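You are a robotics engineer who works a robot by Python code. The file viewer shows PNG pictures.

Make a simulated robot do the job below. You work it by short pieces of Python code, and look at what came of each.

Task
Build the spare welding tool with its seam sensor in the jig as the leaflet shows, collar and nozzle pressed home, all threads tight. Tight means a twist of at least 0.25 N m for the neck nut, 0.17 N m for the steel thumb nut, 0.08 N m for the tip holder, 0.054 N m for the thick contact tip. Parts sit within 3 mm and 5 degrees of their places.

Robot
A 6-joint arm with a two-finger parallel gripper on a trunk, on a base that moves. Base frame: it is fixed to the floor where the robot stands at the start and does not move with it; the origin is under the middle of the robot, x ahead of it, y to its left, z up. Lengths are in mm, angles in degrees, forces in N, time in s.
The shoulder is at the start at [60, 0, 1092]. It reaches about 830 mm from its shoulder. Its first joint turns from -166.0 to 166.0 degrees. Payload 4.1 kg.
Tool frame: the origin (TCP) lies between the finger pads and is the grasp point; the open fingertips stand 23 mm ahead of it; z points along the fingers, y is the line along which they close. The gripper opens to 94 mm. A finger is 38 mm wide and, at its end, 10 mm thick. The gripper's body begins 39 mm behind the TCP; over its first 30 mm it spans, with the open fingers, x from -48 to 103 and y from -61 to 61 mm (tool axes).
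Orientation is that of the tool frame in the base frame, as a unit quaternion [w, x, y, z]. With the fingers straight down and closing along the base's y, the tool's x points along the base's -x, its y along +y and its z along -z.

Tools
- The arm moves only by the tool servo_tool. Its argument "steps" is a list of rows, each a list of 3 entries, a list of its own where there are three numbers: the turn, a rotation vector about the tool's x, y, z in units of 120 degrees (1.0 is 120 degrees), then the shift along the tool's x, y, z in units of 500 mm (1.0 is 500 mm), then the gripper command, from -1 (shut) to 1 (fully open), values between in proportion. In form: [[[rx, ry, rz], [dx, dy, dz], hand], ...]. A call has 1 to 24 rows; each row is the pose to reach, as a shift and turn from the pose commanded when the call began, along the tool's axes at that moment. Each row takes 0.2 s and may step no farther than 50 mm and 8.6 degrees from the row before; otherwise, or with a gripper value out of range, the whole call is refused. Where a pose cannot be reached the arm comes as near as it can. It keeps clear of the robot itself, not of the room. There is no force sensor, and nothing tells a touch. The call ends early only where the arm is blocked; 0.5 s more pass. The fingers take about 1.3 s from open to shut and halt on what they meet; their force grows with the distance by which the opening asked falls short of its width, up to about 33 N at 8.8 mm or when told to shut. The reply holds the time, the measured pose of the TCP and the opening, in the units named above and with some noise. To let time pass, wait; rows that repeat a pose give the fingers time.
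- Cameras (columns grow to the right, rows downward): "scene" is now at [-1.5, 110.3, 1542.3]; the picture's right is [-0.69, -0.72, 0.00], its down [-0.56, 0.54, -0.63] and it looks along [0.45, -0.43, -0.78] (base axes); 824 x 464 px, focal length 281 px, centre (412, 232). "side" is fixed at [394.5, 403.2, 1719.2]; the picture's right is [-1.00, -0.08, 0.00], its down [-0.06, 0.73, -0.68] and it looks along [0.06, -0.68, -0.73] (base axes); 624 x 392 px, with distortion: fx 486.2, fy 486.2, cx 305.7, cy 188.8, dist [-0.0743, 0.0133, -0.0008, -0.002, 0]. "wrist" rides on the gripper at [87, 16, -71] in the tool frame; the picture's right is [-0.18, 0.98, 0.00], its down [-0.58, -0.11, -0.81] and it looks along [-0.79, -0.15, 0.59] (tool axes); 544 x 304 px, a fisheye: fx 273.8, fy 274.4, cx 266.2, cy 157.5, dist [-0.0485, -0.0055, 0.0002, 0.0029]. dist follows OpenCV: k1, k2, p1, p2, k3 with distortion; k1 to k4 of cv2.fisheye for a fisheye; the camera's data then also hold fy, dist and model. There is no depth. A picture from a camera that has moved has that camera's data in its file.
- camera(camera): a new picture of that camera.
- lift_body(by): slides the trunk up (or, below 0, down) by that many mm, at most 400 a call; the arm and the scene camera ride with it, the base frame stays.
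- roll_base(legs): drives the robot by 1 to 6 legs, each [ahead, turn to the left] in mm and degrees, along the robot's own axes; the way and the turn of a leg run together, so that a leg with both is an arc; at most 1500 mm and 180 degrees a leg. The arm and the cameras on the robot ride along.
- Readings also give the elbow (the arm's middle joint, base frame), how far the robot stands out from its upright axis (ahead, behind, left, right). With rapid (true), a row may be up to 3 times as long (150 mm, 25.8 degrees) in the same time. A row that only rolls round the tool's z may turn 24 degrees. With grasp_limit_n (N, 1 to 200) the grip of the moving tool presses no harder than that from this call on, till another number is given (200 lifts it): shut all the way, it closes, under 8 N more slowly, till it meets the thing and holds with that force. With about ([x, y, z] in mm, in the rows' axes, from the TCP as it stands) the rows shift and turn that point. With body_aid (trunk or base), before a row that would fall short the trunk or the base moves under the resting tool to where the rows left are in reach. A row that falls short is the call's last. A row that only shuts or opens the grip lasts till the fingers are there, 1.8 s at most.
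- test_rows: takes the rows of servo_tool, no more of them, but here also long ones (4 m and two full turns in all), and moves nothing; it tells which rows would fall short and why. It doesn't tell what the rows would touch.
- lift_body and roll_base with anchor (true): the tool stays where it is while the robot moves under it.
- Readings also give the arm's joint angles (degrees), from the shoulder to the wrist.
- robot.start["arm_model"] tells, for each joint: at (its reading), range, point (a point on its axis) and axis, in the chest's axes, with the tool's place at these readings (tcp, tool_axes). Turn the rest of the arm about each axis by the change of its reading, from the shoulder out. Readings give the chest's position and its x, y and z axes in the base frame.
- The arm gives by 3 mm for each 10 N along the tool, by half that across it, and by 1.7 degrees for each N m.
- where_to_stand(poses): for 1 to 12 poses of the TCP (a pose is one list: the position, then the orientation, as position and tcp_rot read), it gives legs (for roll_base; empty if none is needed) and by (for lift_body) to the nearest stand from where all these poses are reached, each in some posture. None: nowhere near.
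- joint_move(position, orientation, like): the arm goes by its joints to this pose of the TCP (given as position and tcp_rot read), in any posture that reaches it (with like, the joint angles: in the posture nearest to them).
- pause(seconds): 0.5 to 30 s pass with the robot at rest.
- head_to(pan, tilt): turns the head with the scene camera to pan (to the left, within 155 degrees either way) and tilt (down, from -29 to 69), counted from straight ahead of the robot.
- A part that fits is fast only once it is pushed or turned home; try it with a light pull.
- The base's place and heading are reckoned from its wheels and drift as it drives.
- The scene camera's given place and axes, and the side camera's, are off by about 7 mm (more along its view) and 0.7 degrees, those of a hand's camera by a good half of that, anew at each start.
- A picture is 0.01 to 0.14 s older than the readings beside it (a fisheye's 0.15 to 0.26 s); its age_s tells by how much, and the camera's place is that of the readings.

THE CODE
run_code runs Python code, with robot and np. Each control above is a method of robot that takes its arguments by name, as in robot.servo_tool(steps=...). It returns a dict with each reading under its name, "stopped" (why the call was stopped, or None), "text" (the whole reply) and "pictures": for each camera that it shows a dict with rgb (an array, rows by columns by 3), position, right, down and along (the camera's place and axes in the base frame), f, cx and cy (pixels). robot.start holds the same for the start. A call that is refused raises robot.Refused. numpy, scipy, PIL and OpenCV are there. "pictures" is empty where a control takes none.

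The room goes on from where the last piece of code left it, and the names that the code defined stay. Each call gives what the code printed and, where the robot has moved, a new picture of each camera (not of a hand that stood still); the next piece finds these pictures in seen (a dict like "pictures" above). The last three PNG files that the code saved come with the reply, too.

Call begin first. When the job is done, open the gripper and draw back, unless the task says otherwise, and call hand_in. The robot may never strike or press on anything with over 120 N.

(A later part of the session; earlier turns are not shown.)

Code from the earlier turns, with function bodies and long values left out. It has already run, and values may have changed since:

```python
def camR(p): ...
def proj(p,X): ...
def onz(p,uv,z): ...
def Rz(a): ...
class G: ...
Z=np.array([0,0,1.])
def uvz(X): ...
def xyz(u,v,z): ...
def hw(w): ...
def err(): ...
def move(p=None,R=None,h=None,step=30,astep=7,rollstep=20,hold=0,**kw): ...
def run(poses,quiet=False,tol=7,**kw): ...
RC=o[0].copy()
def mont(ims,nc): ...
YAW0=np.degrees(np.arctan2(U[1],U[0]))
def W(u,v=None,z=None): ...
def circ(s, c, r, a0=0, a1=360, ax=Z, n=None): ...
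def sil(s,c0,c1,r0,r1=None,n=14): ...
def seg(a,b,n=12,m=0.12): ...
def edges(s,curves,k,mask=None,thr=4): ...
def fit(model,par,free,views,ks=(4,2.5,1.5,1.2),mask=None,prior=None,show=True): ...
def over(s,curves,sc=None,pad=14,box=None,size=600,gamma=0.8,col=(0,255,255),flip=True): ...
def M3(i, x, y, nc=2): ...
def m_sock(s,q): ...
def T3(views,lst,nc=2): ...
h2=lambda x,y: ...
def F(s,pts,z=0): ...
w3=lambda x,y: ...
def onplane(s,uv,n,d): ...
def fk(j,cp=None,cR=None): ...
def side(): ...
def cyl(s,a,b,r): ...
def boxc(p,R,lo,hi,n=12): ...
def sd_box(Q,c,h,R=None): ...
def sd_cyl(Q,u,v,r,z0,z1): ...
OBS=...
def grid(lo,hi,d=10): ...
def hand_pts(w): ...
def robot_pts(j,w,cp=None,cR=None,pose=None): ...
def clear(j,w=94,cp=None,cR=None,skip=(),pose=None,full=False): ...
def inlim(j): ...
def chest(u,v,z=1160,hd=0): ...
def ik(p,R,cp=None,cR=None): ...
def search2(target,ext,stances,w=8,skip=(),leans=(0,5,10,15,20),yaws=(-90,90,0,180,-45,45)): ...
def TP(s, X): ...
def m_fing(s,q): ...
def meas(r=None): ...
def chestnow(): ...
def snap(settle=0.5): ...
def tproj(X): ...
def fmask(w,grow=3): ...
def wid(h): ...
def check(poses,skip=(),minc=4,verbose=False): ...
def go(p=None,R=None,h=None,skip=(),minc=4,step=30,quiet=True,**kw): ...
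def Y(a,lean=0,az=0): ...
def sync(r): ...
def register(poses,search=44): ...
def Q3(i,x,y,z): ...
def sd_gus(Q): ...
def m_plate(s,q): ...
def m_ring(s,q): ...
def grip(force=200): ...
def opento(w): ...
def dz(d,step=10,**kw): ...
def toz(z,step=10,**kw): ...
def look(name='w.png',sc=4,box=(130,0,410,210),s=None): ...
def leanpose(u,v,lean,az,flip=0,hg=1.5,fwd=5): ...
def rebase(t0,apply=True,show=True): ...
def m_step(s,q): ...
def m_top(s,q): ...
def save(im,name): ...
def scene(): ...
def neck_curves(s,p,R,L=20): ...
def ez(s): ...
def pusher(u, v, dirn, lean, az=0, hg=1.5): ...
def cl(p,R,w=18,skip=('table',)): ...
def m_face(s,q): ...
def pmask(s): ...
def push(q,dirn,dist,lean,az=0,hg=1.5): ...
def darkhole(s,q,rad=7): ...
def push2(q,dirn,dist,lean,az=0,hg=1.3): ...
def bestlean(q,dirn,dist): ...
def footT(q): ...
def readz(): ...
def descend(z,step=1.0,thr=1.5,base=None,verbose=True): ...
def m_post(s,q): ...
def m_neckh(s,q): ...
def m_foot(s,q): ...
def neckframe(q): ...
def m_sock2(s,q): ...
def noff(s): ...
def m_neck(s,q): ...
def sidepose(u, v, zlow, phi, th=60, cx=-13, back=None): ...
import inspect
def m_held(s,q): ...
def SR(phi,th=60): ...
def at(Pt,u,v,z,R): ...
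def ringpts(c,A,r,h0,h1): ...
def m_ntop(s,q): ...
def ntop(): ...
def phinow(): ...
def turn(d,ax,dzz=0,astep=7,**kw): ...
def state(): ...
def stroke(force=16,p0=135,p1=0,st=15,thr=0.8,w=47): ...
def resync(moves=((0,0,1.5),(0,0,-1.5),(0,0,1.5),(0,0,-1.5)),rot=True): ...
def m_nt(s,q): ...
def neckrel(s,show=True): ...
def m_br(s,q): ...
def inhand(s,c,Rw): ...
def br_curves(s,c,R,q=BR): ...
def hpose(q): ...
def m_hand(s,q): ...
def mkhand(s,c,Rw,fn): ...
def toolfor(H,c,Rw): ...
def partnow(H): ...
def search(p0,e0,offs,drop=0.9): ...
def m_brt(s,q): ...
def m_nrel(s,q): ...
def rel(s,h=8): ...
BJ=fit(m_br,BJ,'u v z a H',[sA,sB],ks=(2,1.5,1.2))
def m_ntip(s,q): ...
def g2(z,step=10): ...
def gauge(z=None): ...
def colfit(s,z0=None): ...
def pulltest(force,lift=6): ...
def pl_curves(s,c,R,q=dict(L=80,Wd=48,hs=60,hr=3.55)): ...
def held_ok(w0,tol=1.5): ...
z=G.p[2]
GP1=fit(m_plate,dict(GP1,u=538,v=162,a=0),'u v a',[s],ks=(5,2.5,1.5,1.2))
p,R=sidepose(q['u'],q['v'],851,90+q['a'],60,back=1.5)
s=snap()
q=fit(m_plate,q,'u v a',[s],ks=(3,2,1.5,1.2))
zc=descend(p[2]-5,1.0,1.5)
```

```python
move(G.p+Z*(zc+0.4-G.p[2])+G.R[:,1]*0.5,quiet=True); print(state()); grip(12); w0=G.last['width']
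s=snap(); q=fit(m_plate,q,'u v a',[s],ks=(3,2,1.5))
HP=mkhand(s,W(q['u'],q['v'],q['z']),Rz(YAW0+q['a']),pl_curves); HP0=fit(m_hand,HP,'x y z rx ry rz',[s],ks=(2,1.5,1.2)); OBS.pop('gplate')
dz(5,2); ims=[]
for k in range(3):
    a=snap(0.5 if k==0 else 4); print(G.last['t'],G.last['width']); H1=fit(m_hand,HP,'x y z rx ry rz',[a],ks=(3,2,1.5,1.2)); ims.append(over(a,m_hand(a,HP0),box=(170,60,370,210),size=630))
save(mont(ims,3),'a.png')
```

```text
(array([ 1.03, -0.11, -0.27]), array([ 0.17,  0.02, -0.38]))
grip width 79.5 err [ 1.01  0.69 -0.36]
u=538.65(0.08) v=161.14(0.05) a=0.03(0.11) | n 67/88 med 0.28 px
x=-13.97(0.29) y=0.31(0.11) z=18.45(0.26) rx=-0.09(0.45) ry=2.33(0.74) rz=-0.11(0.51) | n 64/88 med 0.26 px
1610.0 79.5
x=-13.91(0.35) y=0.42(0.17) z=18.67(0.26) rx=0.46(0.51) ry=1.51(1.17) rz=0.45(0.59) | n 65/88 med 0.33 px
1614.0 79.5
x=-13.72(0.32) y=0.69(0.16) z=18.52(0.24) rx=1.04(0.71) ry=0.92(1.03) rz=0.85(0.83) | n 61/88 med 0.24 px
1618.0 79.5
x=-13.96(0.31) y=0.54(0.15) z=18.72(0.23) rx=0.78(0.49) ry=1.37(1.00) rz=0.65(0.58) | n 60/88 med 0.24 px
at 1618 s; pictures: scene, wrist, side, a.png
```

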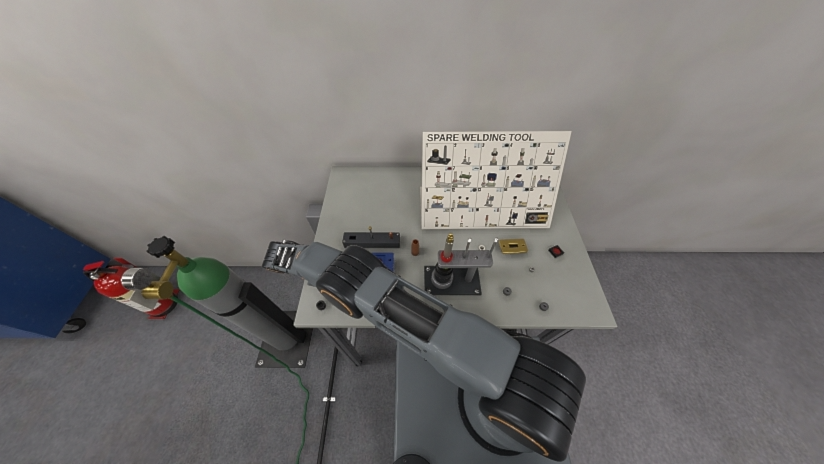

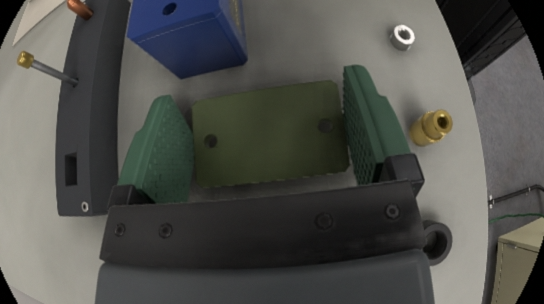

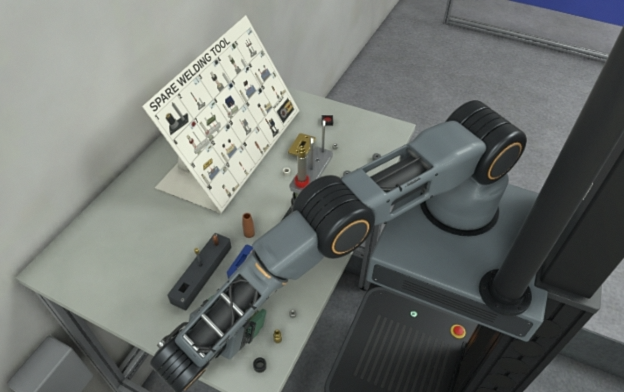

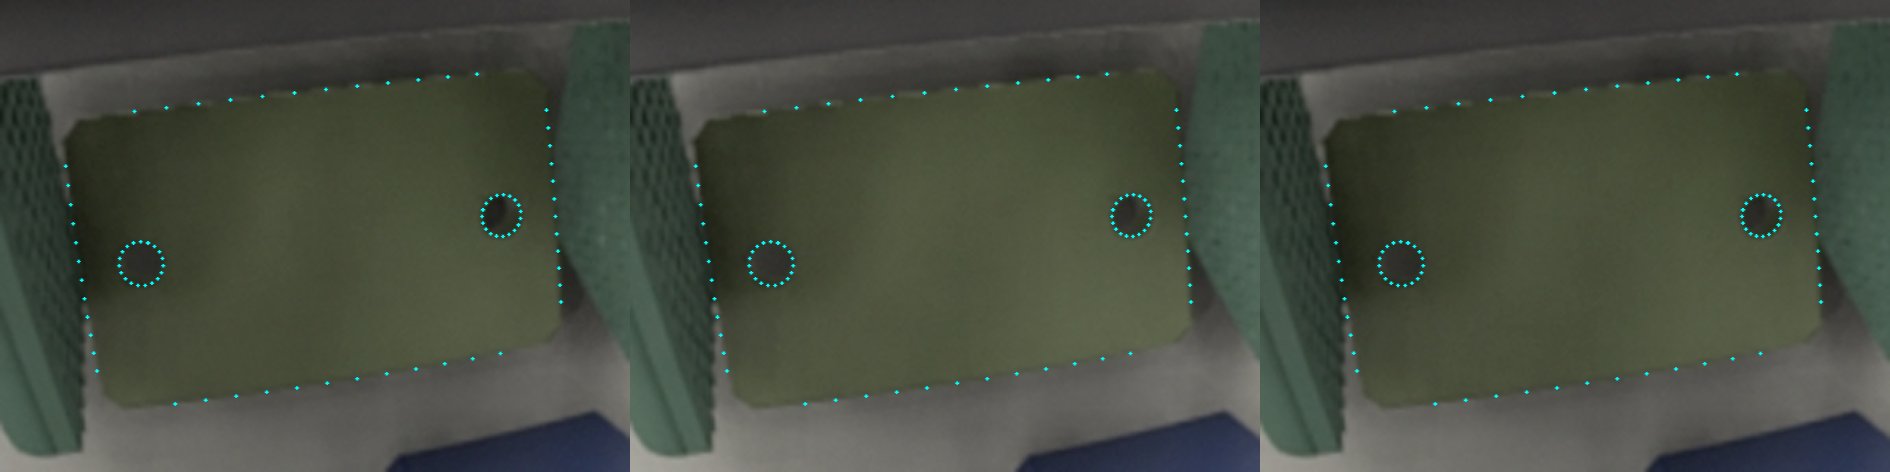

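```python
p=G.p.copy(); run([(p+Z*d,G.R,G.h) for d in (8,0,8,0,8,0)],quiet=True); a=snap(); held_ok(w0); H1=fit(m_hand,HP,'x y z rx ry rz',[a],ks=(3,2,1.5,1.2))
t,R_=hpose(HP); G.held=np.array([t+R_@[x,y,z] for x in(-40,0,40) for y in(-24,0,24) for z in(0,-6)]); print(t,R_)
if abs(H1['x']-HP0['x'])<0.8:
    print(go(G.p+Z*70,skip=('table',),step=8)); held_ok(w0)
    def ppose(u,v,z,a): return toolfor(HP,xyz(u,v,z),Rz(YAW0+a))
    print(go(*ppose(538,60,1030,-30),step=12,astep=4)); held_ok(w0)
    print(go(*ppose(538,20,1112,-88.9),step=12,astep=4)); held_ok(w0)
    print(go(*ppose(537,-178.2,1112,-88.9),step=14)); held_ok(w0); resync()
    s=snap(); H1=fit(m_hand,HP,'x y z rx ry rz',[s],ks=(3,2,1.5,1.2))
    save(over(s,m_hand(s,H1)+m_br(s,BJ),box=(150,40,420,220),size=1300),'a.png')
```

```text
x=-13.85(0.30) y=0.46(0.16) z=18.64(0.23) rx=0.55(0.57) ry=1.20(1.05) rz=0.51(0.67) | n 66/88 med 0.31 px
[-13.92   0.23  18.51] [[-0.   -0.5   0.87]
 [-1.    0.01  0.  ]
 [-0.   -0.87 -0.5 ]]
(13.6, 'ins', 'hand', array([538.3 , 169.59, 894.97]))
Traceback (most recent call last):
  File "code166", line 4, in <module>
    print(go(G.p+Z*70,skip=('table',),step=8)); held_ok(w0)
                                                ~~~~~~~^^^^
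  File "code162", line 2, in held_ok
    if abs(G.last['width']-w0)>tol: raise RuntimeError('grip changed %s -> %s'%(w0,G.last['width']))
                                    ^^^^^^^^^^^^^^^^^^^^^^^^^^^^^^^^^^^^^^^^^^^^^^^^^^^^^^^^^^^^^^^^
RuntimeError: grip changed 79.5 -> 61.4
at 1622 s; pictures: scene, wrist, side
```

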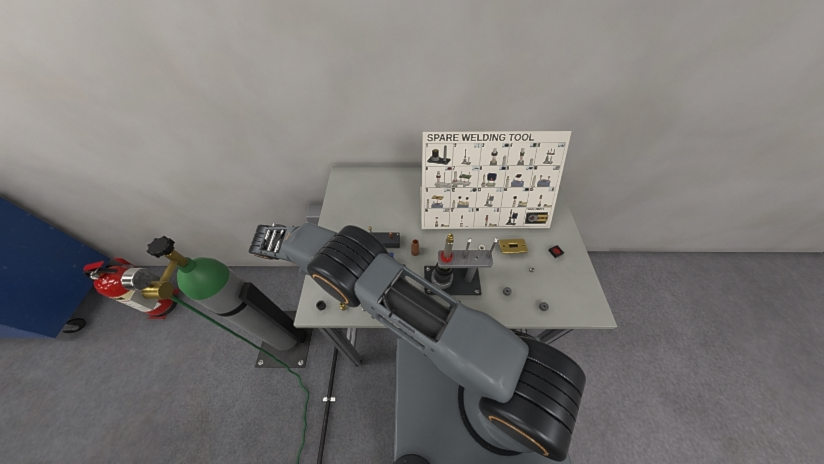

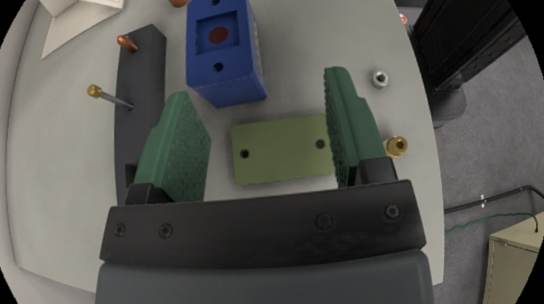

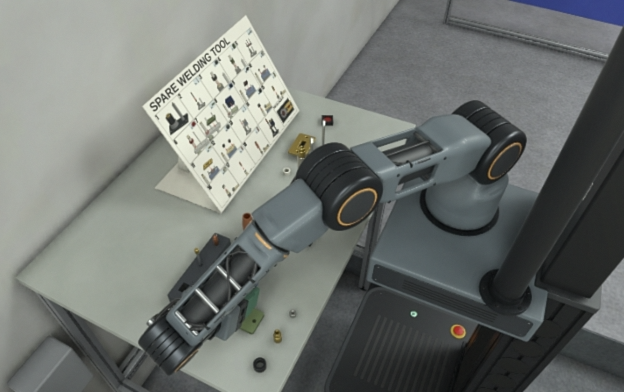

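```python
print(robot.pause(seconds=1)['width']); G.held=None; opento(92)
s=snap(); q=fit(m_plate,GP1,'u v a',[s],ks=(8,5,2.5,1.5,1.2)); print(GP1['u'],GP1['v'],GP1['a'])
for l in G.log[-8:]: print(round(l[0],1),uvz(l[1]),l[5])
save(mont([over(s,m_plate(s,q),size=900,pad=20),over(a,[],box=(100,40,430,220),size=1000,gamma=0.6)],2),'a.png')
```

```text
15.4
u=537.96(0.06) v=158.37(0.08) a=0.10(0.15) | n 86/88 med 0.21 px
537.866843598538 161.4867763573634 0.03167600910989727
1603.7 [538.8  169.59 876.95] 92.3
1604.6 [538.8  169.59 875.95] 92.3
1605.4 [538.3  169.59 878.31] 92.3
1607.6 [538.3  169.59 878.31] 79.5
1609.5 [538.3  169.59 883.31] 79.5
1619.7 [538.3  169.59 883.31] 79.5
1622.4 [538.3  169.59 953.31] 61.4
1627.0 [538.3  169.59 953.31] 92.1
at 1628 s; pictures: scene, wrist, side, a.png
```

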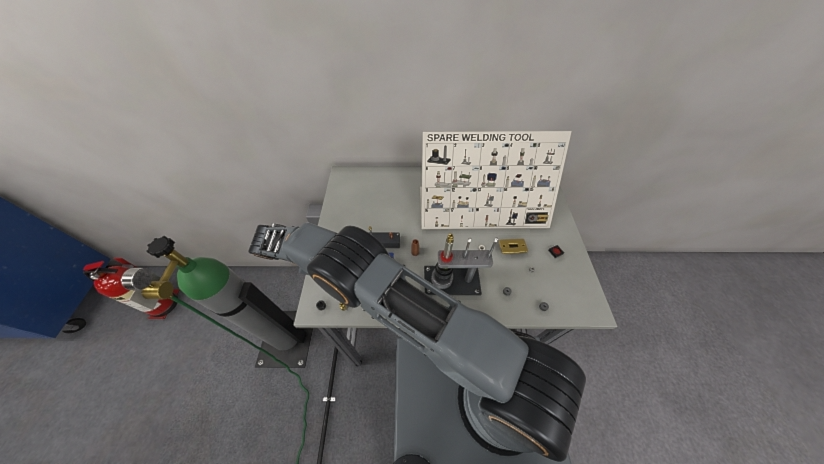

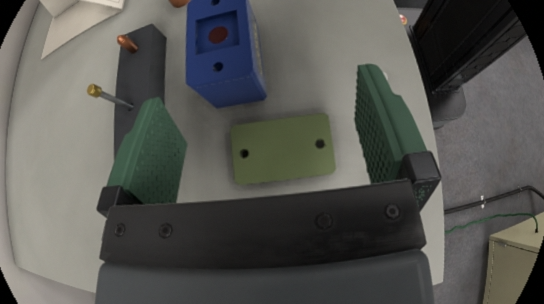

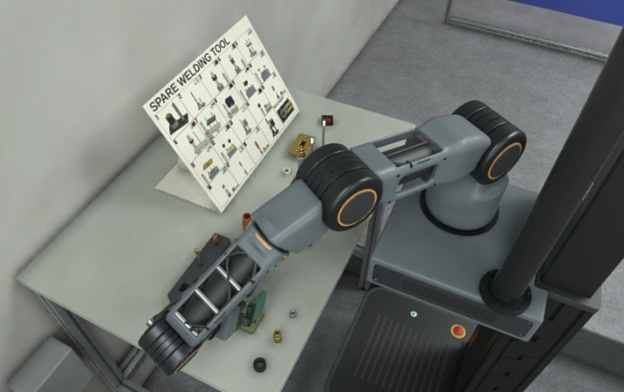

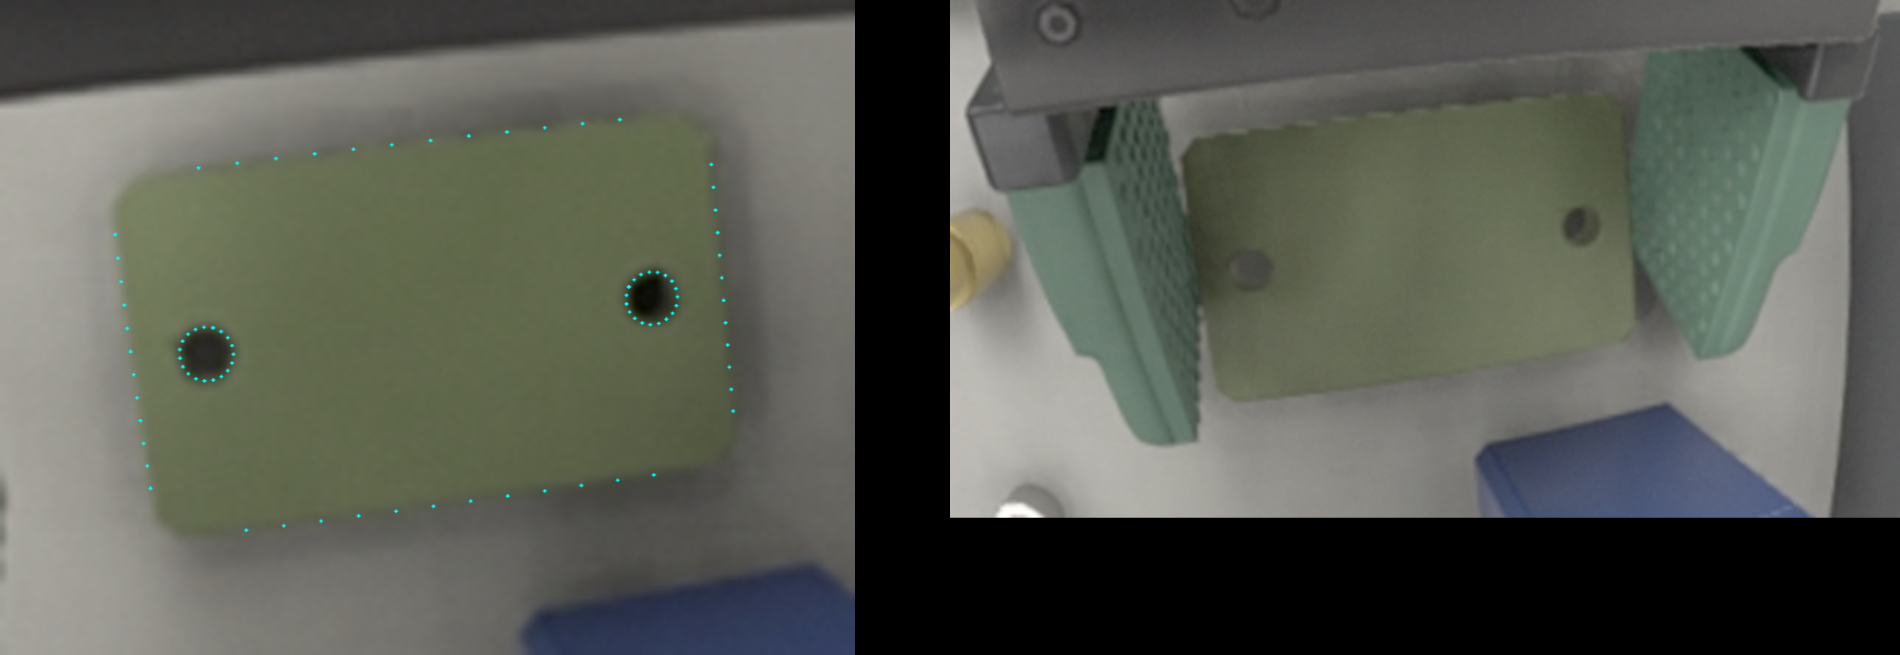

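```python
for l in G.log:
    if 44<l[5]<50 and l[0]<760:
        R_=l[2]; print(round(l[0],1),np.round(uvz(l[1]),1),'lean %.0f'%np.degrees(np.arccos(-R_[2,2])),l[5])
```

```text
350.3 [829.5 203.2 877. ] lean 0 46.8
351.9 [829.5 203.1 907. ] lean 0 46.8
354.2 [ 829.7  202.8 1097. ] lean 0 46.8
356.6 [ 554.6  239.  1091.3] lean 0 46.8
358.4 [554.4 239.3 891.3] lean 0 46.8
359.2 [554.4 239.4 877.1] lean 0 46.8
369.9 [826.8  74.9 897.8] lean 0 47.9
371.5 [826.8  74.9 927.8] lean 0 47.9
373.6 [ 799.8   91.4 1100.9] lean 0 47.9
375.6 [ 571.8   76.1 1101. ] lean 0 47.9
376.9 [ 571.7   76.2 1001. ] lean 0 47.9
377.9 [571.7  76.3 913. ] lean 0 47.9
379.0 [571.6  76.4 897.8] lean 0 47.9
698.7 [ 760.  150. 1090.] lean 0 45.8
700.3 [ 890.6  143.2 1000. ] lean 0 45.8
701.5 [890.6 143.2 905. ] lean 0 45.8
702.5 [890.  143.3 890. ] lean 0 45.8
703.3 [890.  143.3 876.5] lean 0 45.8
716.0 [ 650.  -150.   876.2] lean 0 44.1
717.2 [ 650.  -150.   911.2] lean 0 44.1
719.4 [ 650. -150. 1080.] lean 0 44.1
at 1628 s; pictures: none, as the robot has not moved
```

```python
GP1=q; OBS['gplate']=lambda Q: sd_box(Q,np.array((538,158,853.5)),np.array((40,24,3.5)))
p,R=sidepose(q['u'],q['v'],851,90+q['a'],60,back=1.5); print(go(p+Z*3,R,skip=('table','gplate'),step=10))
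s=snap(); q=fit(m_plate,q,'u v a',[s],ks=(3,2,1.5,1.2)); d=s['eR'].T@(W(q['u'],q['v'],q['z'])-TP(s,[0,0,0])); print(d)
zc=descend(p[2]-5,1.0,1.5)
move(G.p+Z*(zc+0.2-G.p[2])+G.R[:,1]*(d[1]-0.3),quiet=True); grip(200); w0=G.last['width']
s=snap(); q=fit(m_plate,q,'u v a',[s],ks=(3,2,1.5))
HP=mkhand(s,W(q['u'],q['v'],q['z']),Rz(YAW0+q['a']),pl_curves); HP0=fit(m_hand,HP,'x y z rx ry rz',[s],ks=(2,1.5,1.2)); OBS.pop('gplate'); ims=[]
for k in range(8):
    dz(5 if k==0 else 10,4); a=snap(0.6); print(round(G.p[2]),G.last['width'],end=' '); H1=fit(m_hand,HP,'x y z rx ry rz',[a],ks=(3,2,1.5,1.2))
    if k in(0,3,7): ims.append(over(a,m_hand(a,HP0),box=(170,60,370,210),size=630))
    if abs(G.last['width']-w0)>0.5 or abs(H1['x']-HP0['x'])>1.2: ims.append(over(a,m_hand(a,HP0),box=(170,60,370,210),size=630)); break
save(mont(ims,3),'a.png')
```

```text
(9.9, 'ins', 'hand', array([537.95, 167.29, 881.95]))
u=538.73(0.06) v=159.13(0.05) a=0.38(0.12) | n 87/88 med 0.28 px
[-17.77  -0.58  19.86]
contact [(879.0, -1.2), (878.0, -0.6), (877.0, 0.3), (876.0, 1.3), (875.0, 2.3)] lat [0.87 0.19] -> z 877.9
grip width 78.9 err [0.74 0.84 0.58]
u=538.72(0.08) v=158.24(0.05) a=0.07(0.12) | n 64/88 med 0.32 px
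x=-13.76(0.31) y=0.36(0.14) z=19.09(0.27) rx=-0.02(0.41) ry=2.50(0.79) rz=-0.04(0.51) | n 64/88 med 0.23 px
883 78.9 x=-13.72(0.34) y=0.50(0.15) z=19.22(0.25) rx=0.71(0.51) ry=1.92(1.32) rz=0.60(0.64) | n 65/88 med 0.31 px
893 78.9 x=-14.32(0.25) y=0.19(0.09) z=19.37(0.23) rx=-0.25(0.34) ry=2.61(0.84) rz=-0.81(0.46) | n 58/88 med 0.36 px
903 78.9 x=-14.40(0.25) y=0.16(0.09) z=19.69(0.22) rx=-0.53(0.42) ry=2.78(0.87) rz=-0.52(0.51) | n 59/88 med 0.24 px
913 78.9 x=-13.64(0.23) y=0.21(0.11) z=19.03(0.18) rx=0.57(0.46) ry=2.81(0.89) rz=0.94(0.58) | n 58/88 med 0.21 px
923 78.9 x=-13.57(0.20) y=0.04(0.09) z=18.94(0.17) rx=0.07(0.38) ry=1.56(0.78) rz=0.09(0.48) | n 61/88 med 0.17 px
933 78.9 x=-13.73(0.20) y=0.05(0.09) z=19.06(0.16) rx=0.06(0.36) ry=1.99(0.80) rz=0.10(0.47) | n 59/88 med 0.16 px
943 78.9 x=-13.70(0.19) y=0.07(0.09) z=19.01(0.16) rx=0.12(0.34) ry=1.94(0.74) rz=0.17(0.45) | n 60/88 med 0.17 px
953 78.9 x=-13.69(0.19) y=0.04(0.09) z=19.00(0.16) rx=0.03(0.33) ry=1.63(0.66) rz=0.01(0.43) | n 60/88 med 0.17 px
at 1652 s; pictures: scene, wrist, side, a.png
```

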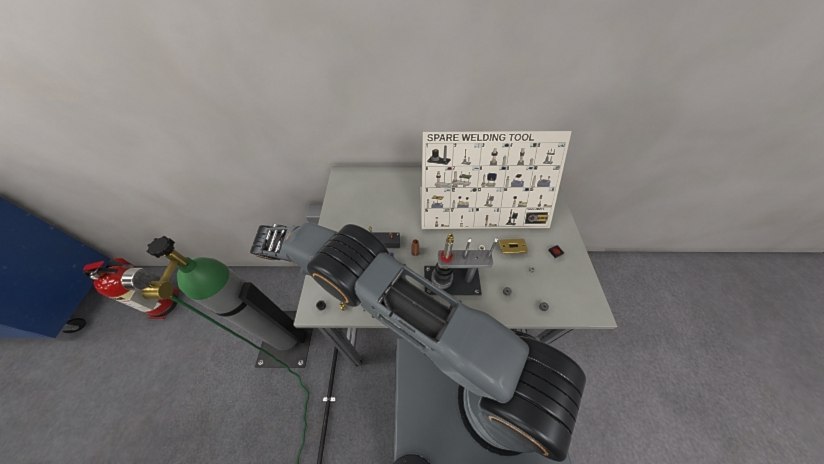

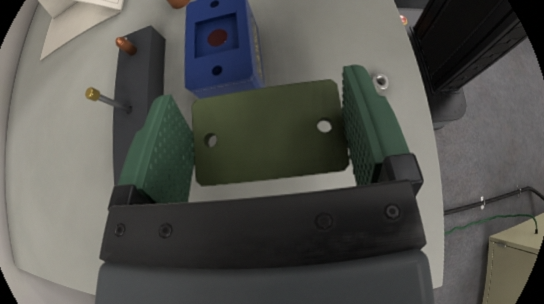

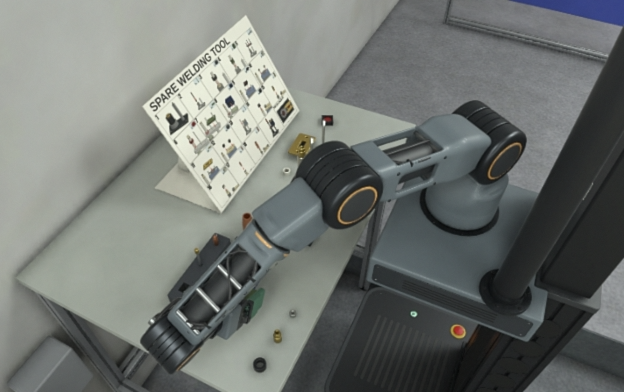

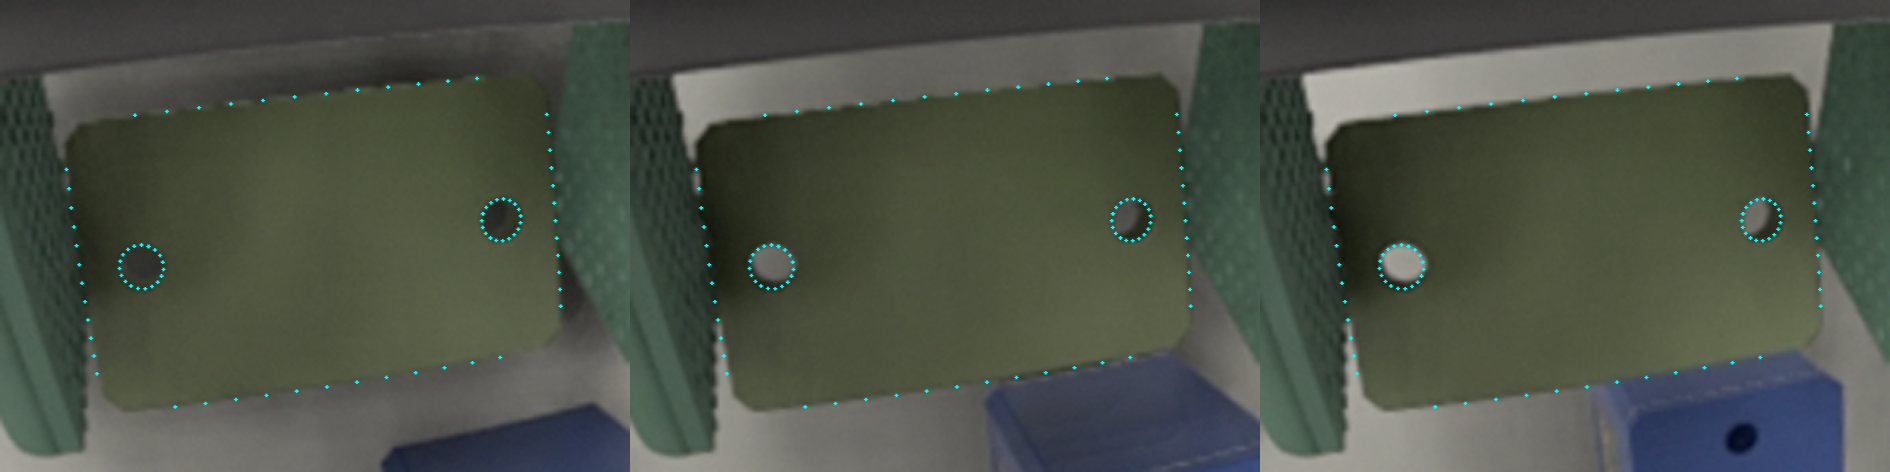

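```python
for st in (8,15,8):
    dz(-68,st); held_ok(w0,0.5); dz(68,st); a=snap(); print(G.last['width'],end=' '); held_ok(w0,0.5); H1=fit(m_hand,HP,'x y z rx ry rz',[a],ks=(3,2,1.5,1.2))
```

```text
78.9 x=-13.71(0.19) y=0.06(0.09) z=19.04(0.15) rx=0.02(0.32) ry=1.93(0.69) rz=0.10(0.42) | n 59/88 med 0.14 px
78.9 x=-13.68(0.20) y=0.02(0.09) z=19.00(0.16) rx=-0.07(0.35) ry=1.62(0.71) rz=-0.05(0.45) | n 60/88 med 0.16 px
78.9 x=-13.69(0.20) y=-0.00(0.10) z=19.00(0.17) rx=-0.18(0.33) ry=1.44(0.65) rz=-0.21(0.43) | n 59/88 med 0.17 px
at 1665 s; pictures: scene, wrist, side
```

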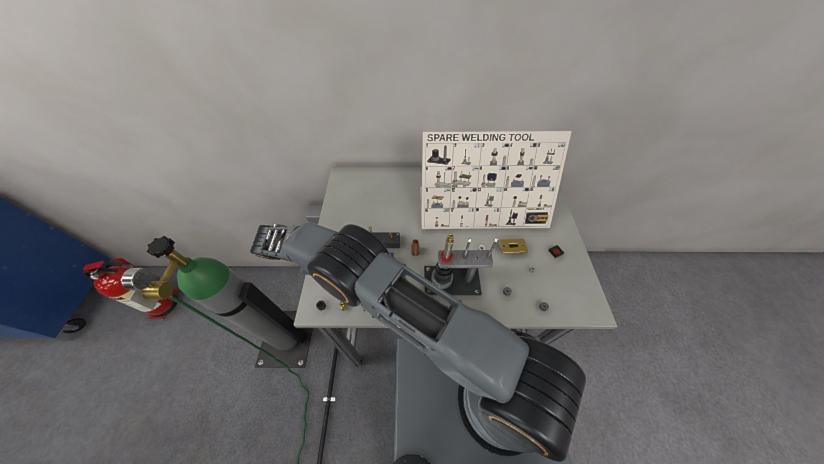

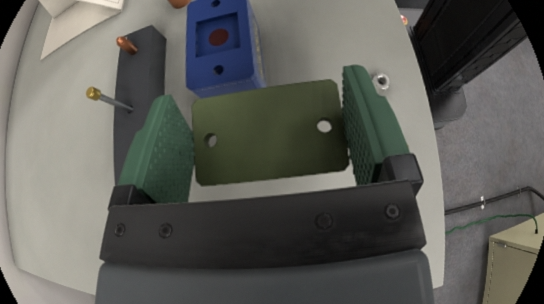

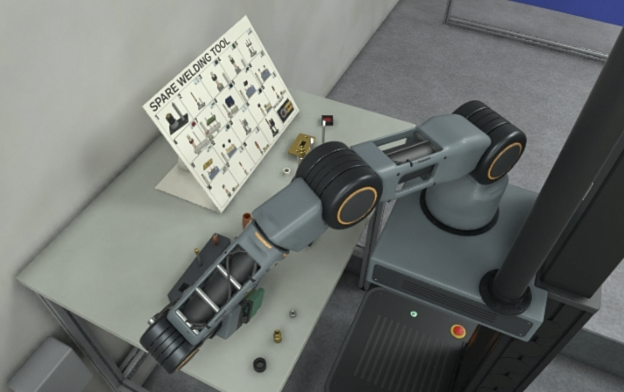

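```python
HP=dict(HP,x=-13.69,y=0.04,z=19.0)
t,R_=hpose(HP); G.held=np.array([t+R_@[x,y,z] for x in(-40,0,40) for y in(-24,0,24) for z in(0,-6)])
def ppose(u,v,z,a): return toolfor(HP,xyz(u,v,z),Rz(YAW0+a))
print(go(*ppose(545,60,1010,-30),step=15,astep=5)); held_ok(w0)
print(go(*ppose(560,0,1106,-88.9),step=15,astep=5)); held_ok(w0)
print(go(*ppose(560,-178.2,1106,-88.9),step=15)); held_ok(w0); resync()
print(go(*ppose(572,-178.2,1090,-88.9),step=10)); 
s=snap(); H1=fit(m_hand,HP,'x y z rx ry rz',[s],ks=(3,2,1.5,1.2))
def m_studs(s,q):
    R=Rz(YAW0+q['a']); c=W(q['u'],q['v'],q['z']); out=[]
    for sg in(-1,1):
        t=c+R[:,0]*sg*q.get('hs',60)/2; out+=[circ(s,t,q['r'],95,265,n=10)]+sil(s,t-Z*q.get('L',50),t-Z*2,q['r'],n=12)
    return out
ST=dict(u=537.05,v=-178.2,z=1074.7,a=-88.9,r=2.95)
q=fit(m_studs,ST,'u v a',[s],ks=(3,2,1.5,1.2))
save(over(s,m_hand(s,H1)+m_studs(s,q),box=(170,30,380,200),size=1300),'a.png')
```

```text
(26.2, 'sensor', 'held', array([539.83, 158.29, 960.18]))
Traceback (most recent call last):
  File "code171", line 5, in <module>
    print(go(*ppose(560,0,1106,-88.9),step=15,astep=5)); held_ok(w0)
          ~~^^^^^^^^^^^^^^^^^^^^^^^^^^^^^^^^^^^^^^^^^^
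  File "code40", line 38, in go
    if c[0]<minc: raise RuntimeError('path check: %s'%(c,))
                  ^^^^^^^^^^^^^^^^^^^^^^^^^^^^^^^^^^^^^^^^^
RuntimeError: path check: (-99, 'limit', array([ 559.73,   34.16, 1079.37]), array([-31.45,  49.02,   0.  ,  76.81,   2.  , 114.06,   1.74]))
at 1667 s; pictures: scene, wrist, side
```

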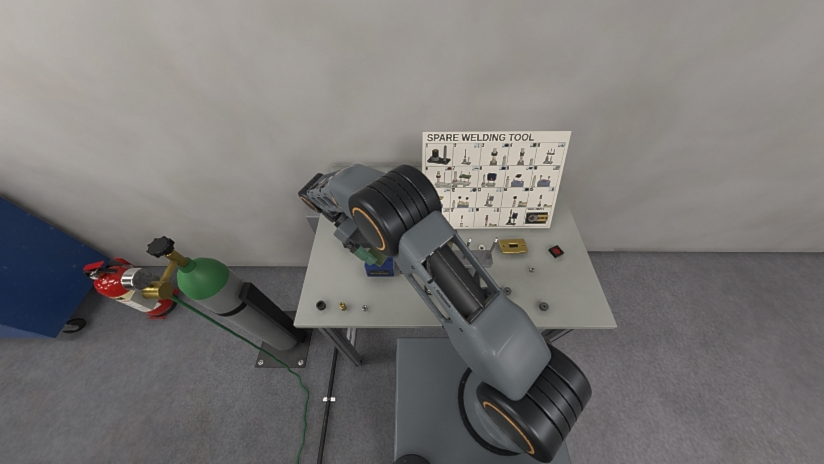

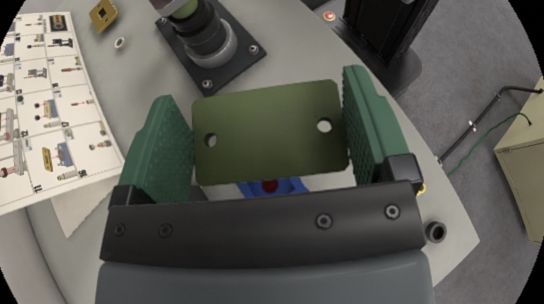

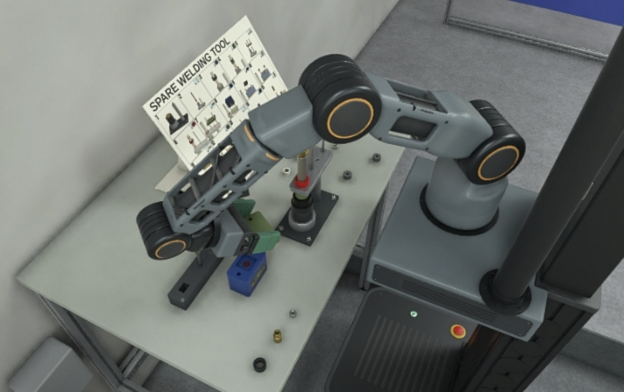

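```python
print(go(*ppose(540,0,1104,10),step=15,astep=5)); held_ok(w0)
print(go(*ppose(540,-178.2,1104,-10),step=15)); held_ok(w0)
print(go(*ppose(540,-178.2,1104,-88.9),step=15,astep=5)); held_ok(w0); resync()
print(go(*ppose(570,-178.2,1086,-88.9),step=10)); 
s=snap(); H1=fit(m_hand,HP,'x y z rx ry rz',[s],ks=(3,2,1.5,1.2))
def m_studs(s,q):
    R=Rz(YAW0+q['a']); c=W(q['u'],q['v'],q['z']); out=[]
    for sg in(-1,1):
        t=c+R[:,0]*sg*q.get('hs',60)/2; out+=[circ(s,t,q['r'],95,265,n=10)]+sil(s,t-Z*q.get('L',50),t-Z*2,q['r'],n=12)
    return out
ST=dict(u=537.05,v=-178.2,z=1074.7,a=-88.9,r=2.95)
q=fit(m_studs,dict(ST,L=12),'u v a',[s],ks=(3,2,1.5,1.2))
save(over(s,m_hand(s,H1)+m_studs(s,q),box=(170,30,380,200),size=1300),'a.png')
```

```text
(72.7, 'neck', 'held', array([ 538.44,    9.45, 1125.37]))
(12.0, 'neck', 'held', array([ 539.99,  -73.73, 1125.37]))
(17.4, 'neck', 'hand', array([ 542.32, -169.45, 1125.37]))
resync [-0.28 -0.74 -0.47] [ 0.47  0.08 -0.29] sd [0.66 0.56 0.29]
(11.0, 'stud1', 'held', array([ 579.58, -178.12, 1107.37]))
x=-13.48(0.20) y=0.16(0.10) z=18.81(0.16) rx=-0.01(0.35) ry=1.06(0.63) rz=-0.02(0.43) | n 62/88 med 0.17 px
u=535.82(0.07) v=-177.26(0.05) a=-89.13(0.15) | n 68/68 med 0.21 px
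at 1682 s; pictures: scene, wrist, side, a.png
```

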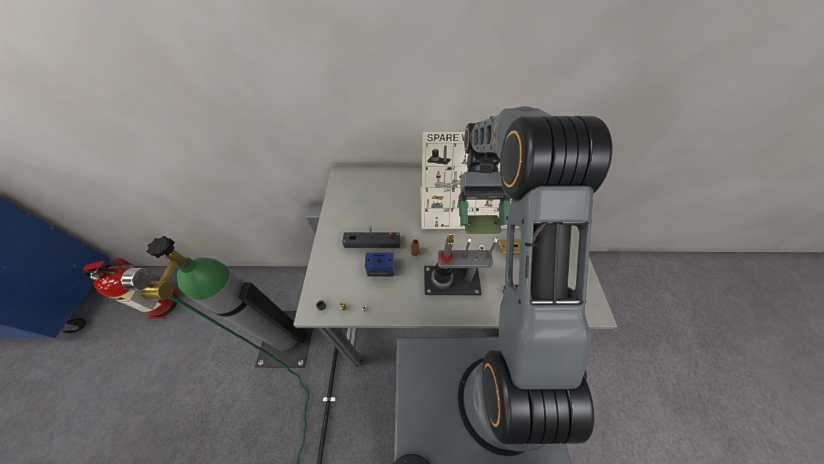

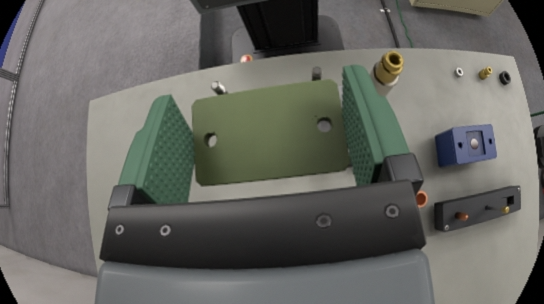

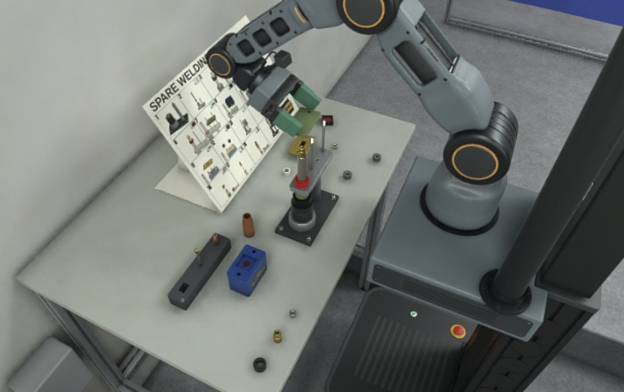

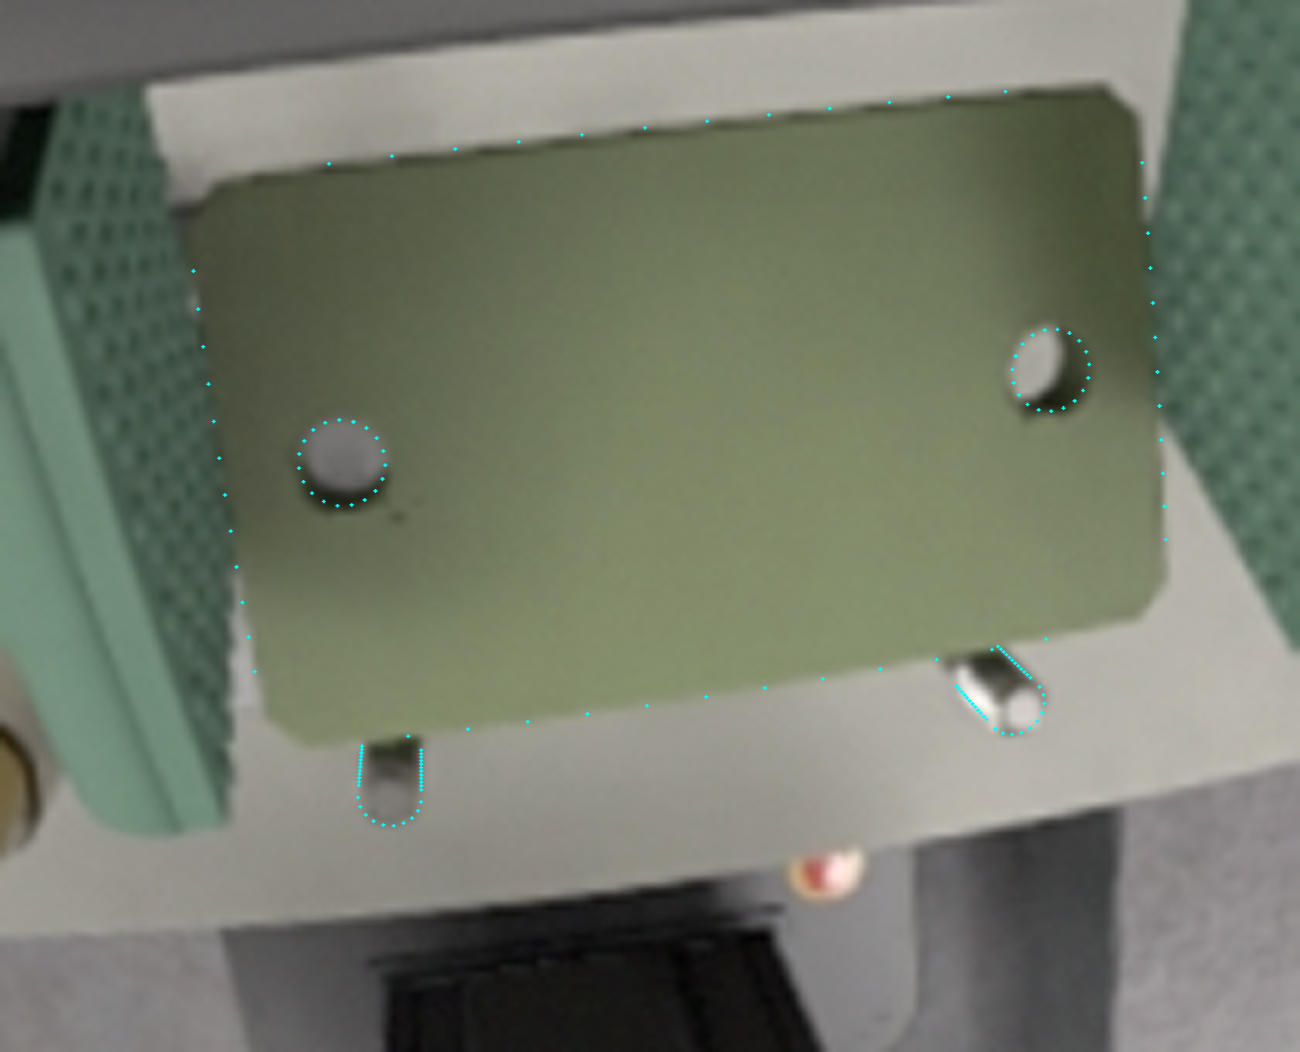

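```python
HP=dict(HP,x=-13.6,y=0.1,z=18.9)
def partin(s,H):
    t,R=hpose(H); Rw=camR(s)@RC.T@R; return uvz(TP(s,t)),np.degrees(np.arctan2(Rw[1,0],Rw[0,0]))-YAW0
def shift_part(H,d,da,step=10):
    t,R=hpose(H); c=G.p+G.R@t; Q=Rz(da); move(c+xyz(*d)+Q@(G.p-c),Q@G.R,quiet=True,step=step,tol=12)
c,a=partin(s,HP); print(c,a,ez(s))
shift_part(HP,(q['u']-c[0],q['v']-c[1],-1.5),q['a']-a)
s=snap(); c,a=partin(s,HP); print(c,a,ez(s))
def holeview(s,H,ST,t=6.3):
    tt,R=hpose(H); Rw=camR(s)@RC.T@R; c=TP(s,tt); ims=[]
    for sg in(-1,1):
        h=c+Rw[:,0]*30*sg; px=proj(s,h)[0].astype(int); B=(px[0]-14,px[1]-14,px[0]+15,px[1]+15)
        hz=h.copy(); hz[2]=ST['z']
        ims+=[over(s,[],box=B,sc=16,gamma=0.7),over(s,[circ(s,h,3.55,n=24),circ(s,hz,2.9,n=40)],box=B,sc=16,gamma=0.7)]
    return mont(ims,4)
save(holeview(s,HP,ST),'a.png')
```

```text
[ 570.34 -178.   1085.28] -88.6888588731278 [ 0.47  0.3  -1.27]
[ 535.72 -178.34 1084.09] -89.16826334523593 [ 0.39 -1.31 -0.85]
at 1683 s; pictures: scene, wrist, side, a.png
```

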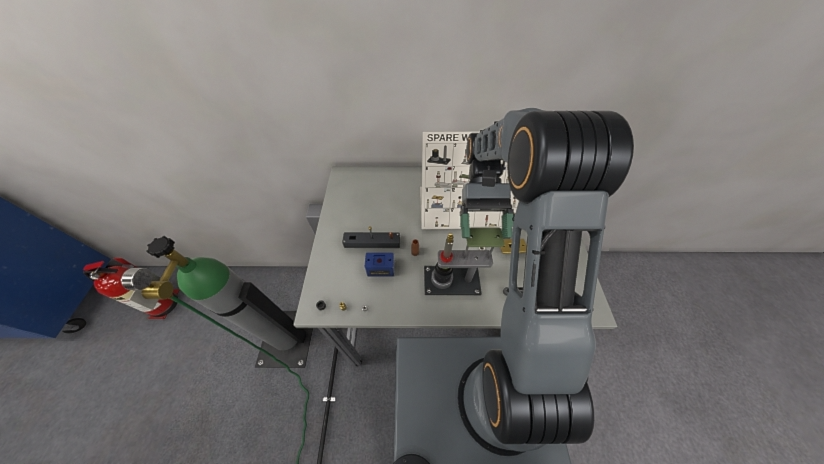

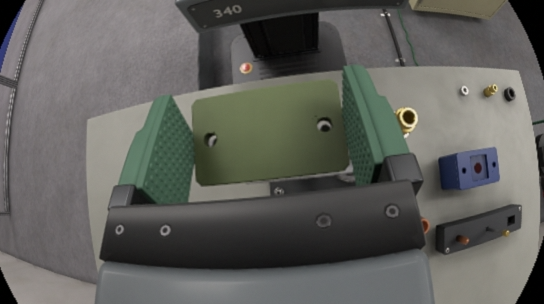

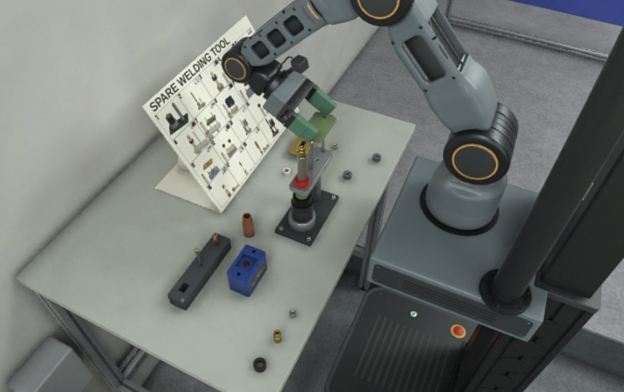

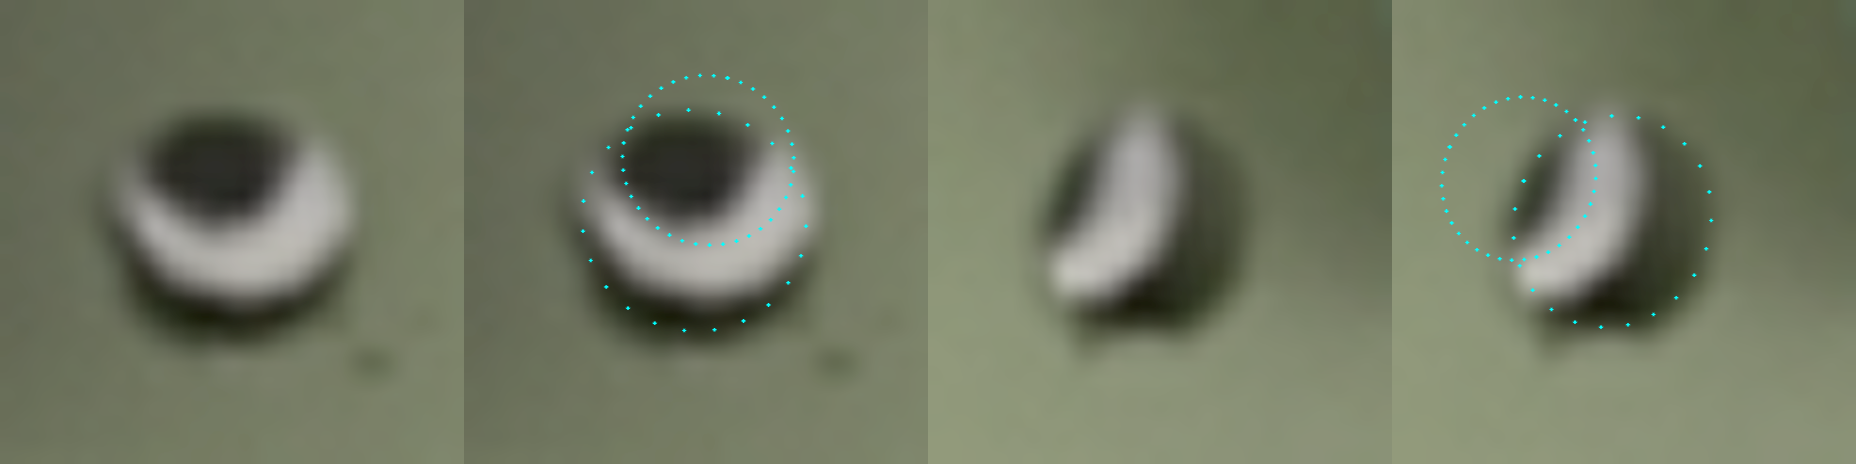

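```python
shift_part(HP,(0.3,0.8,2),0); shift_part(HP,(0,0,-3.5),0); s=snap(); print(partin(s,HP),ez(s)); im=holeview(s,HP,ST)
for i in range(6):
    dz(-1.5,tol=12); e,a=state(); print(round(partnow(HP)[2],1),e,a,G.last['width'])
    if e[2]>0.9: break
s=snap(0); H1=fit(m_hand,HP,'x y z rx ry rz',[s],ks=(3,2,1.5,1.2))
save(mont([im,holeview(s,HP,ST)],1),'a.png')
```

```text
(array([ 536.35, -176.76, 1082.69]), -89.13114519375672) [ 0.88 -0.08 -0.69]
1081.6 [-0.19 -0.02 -0.7 ] [-0.08  0.12  0.12] 78.9
1080.1 [-0.22 -0.76 -0.58] [-0.12  0.18  0.17] 78.9
1078.6 [-0.56 -0.31 -1.05] [-0.08  0.12  0.09] 78.9
1077.1 [-0.01 -0.71 -1.  ] [-0.13  0.09  0.13] 78.9
1075.6 [ 0.74 -0.28 -1.96] [-0.08  0.08  0.11] 78.9
1074.1 [ 0.32 -0.62 -1.04] [-0.09  0.13  0.11] 78.9
x=-11.49(0.28) y=0.41(0.11) z=17.56(0.23) rx=-0.44(0.38) ry=-4.09(0.60) rz=-0.32(0.44) | n 60/88 med 0.27 px
at 1691 s; pictures: scene, wrist, side, a.png
```

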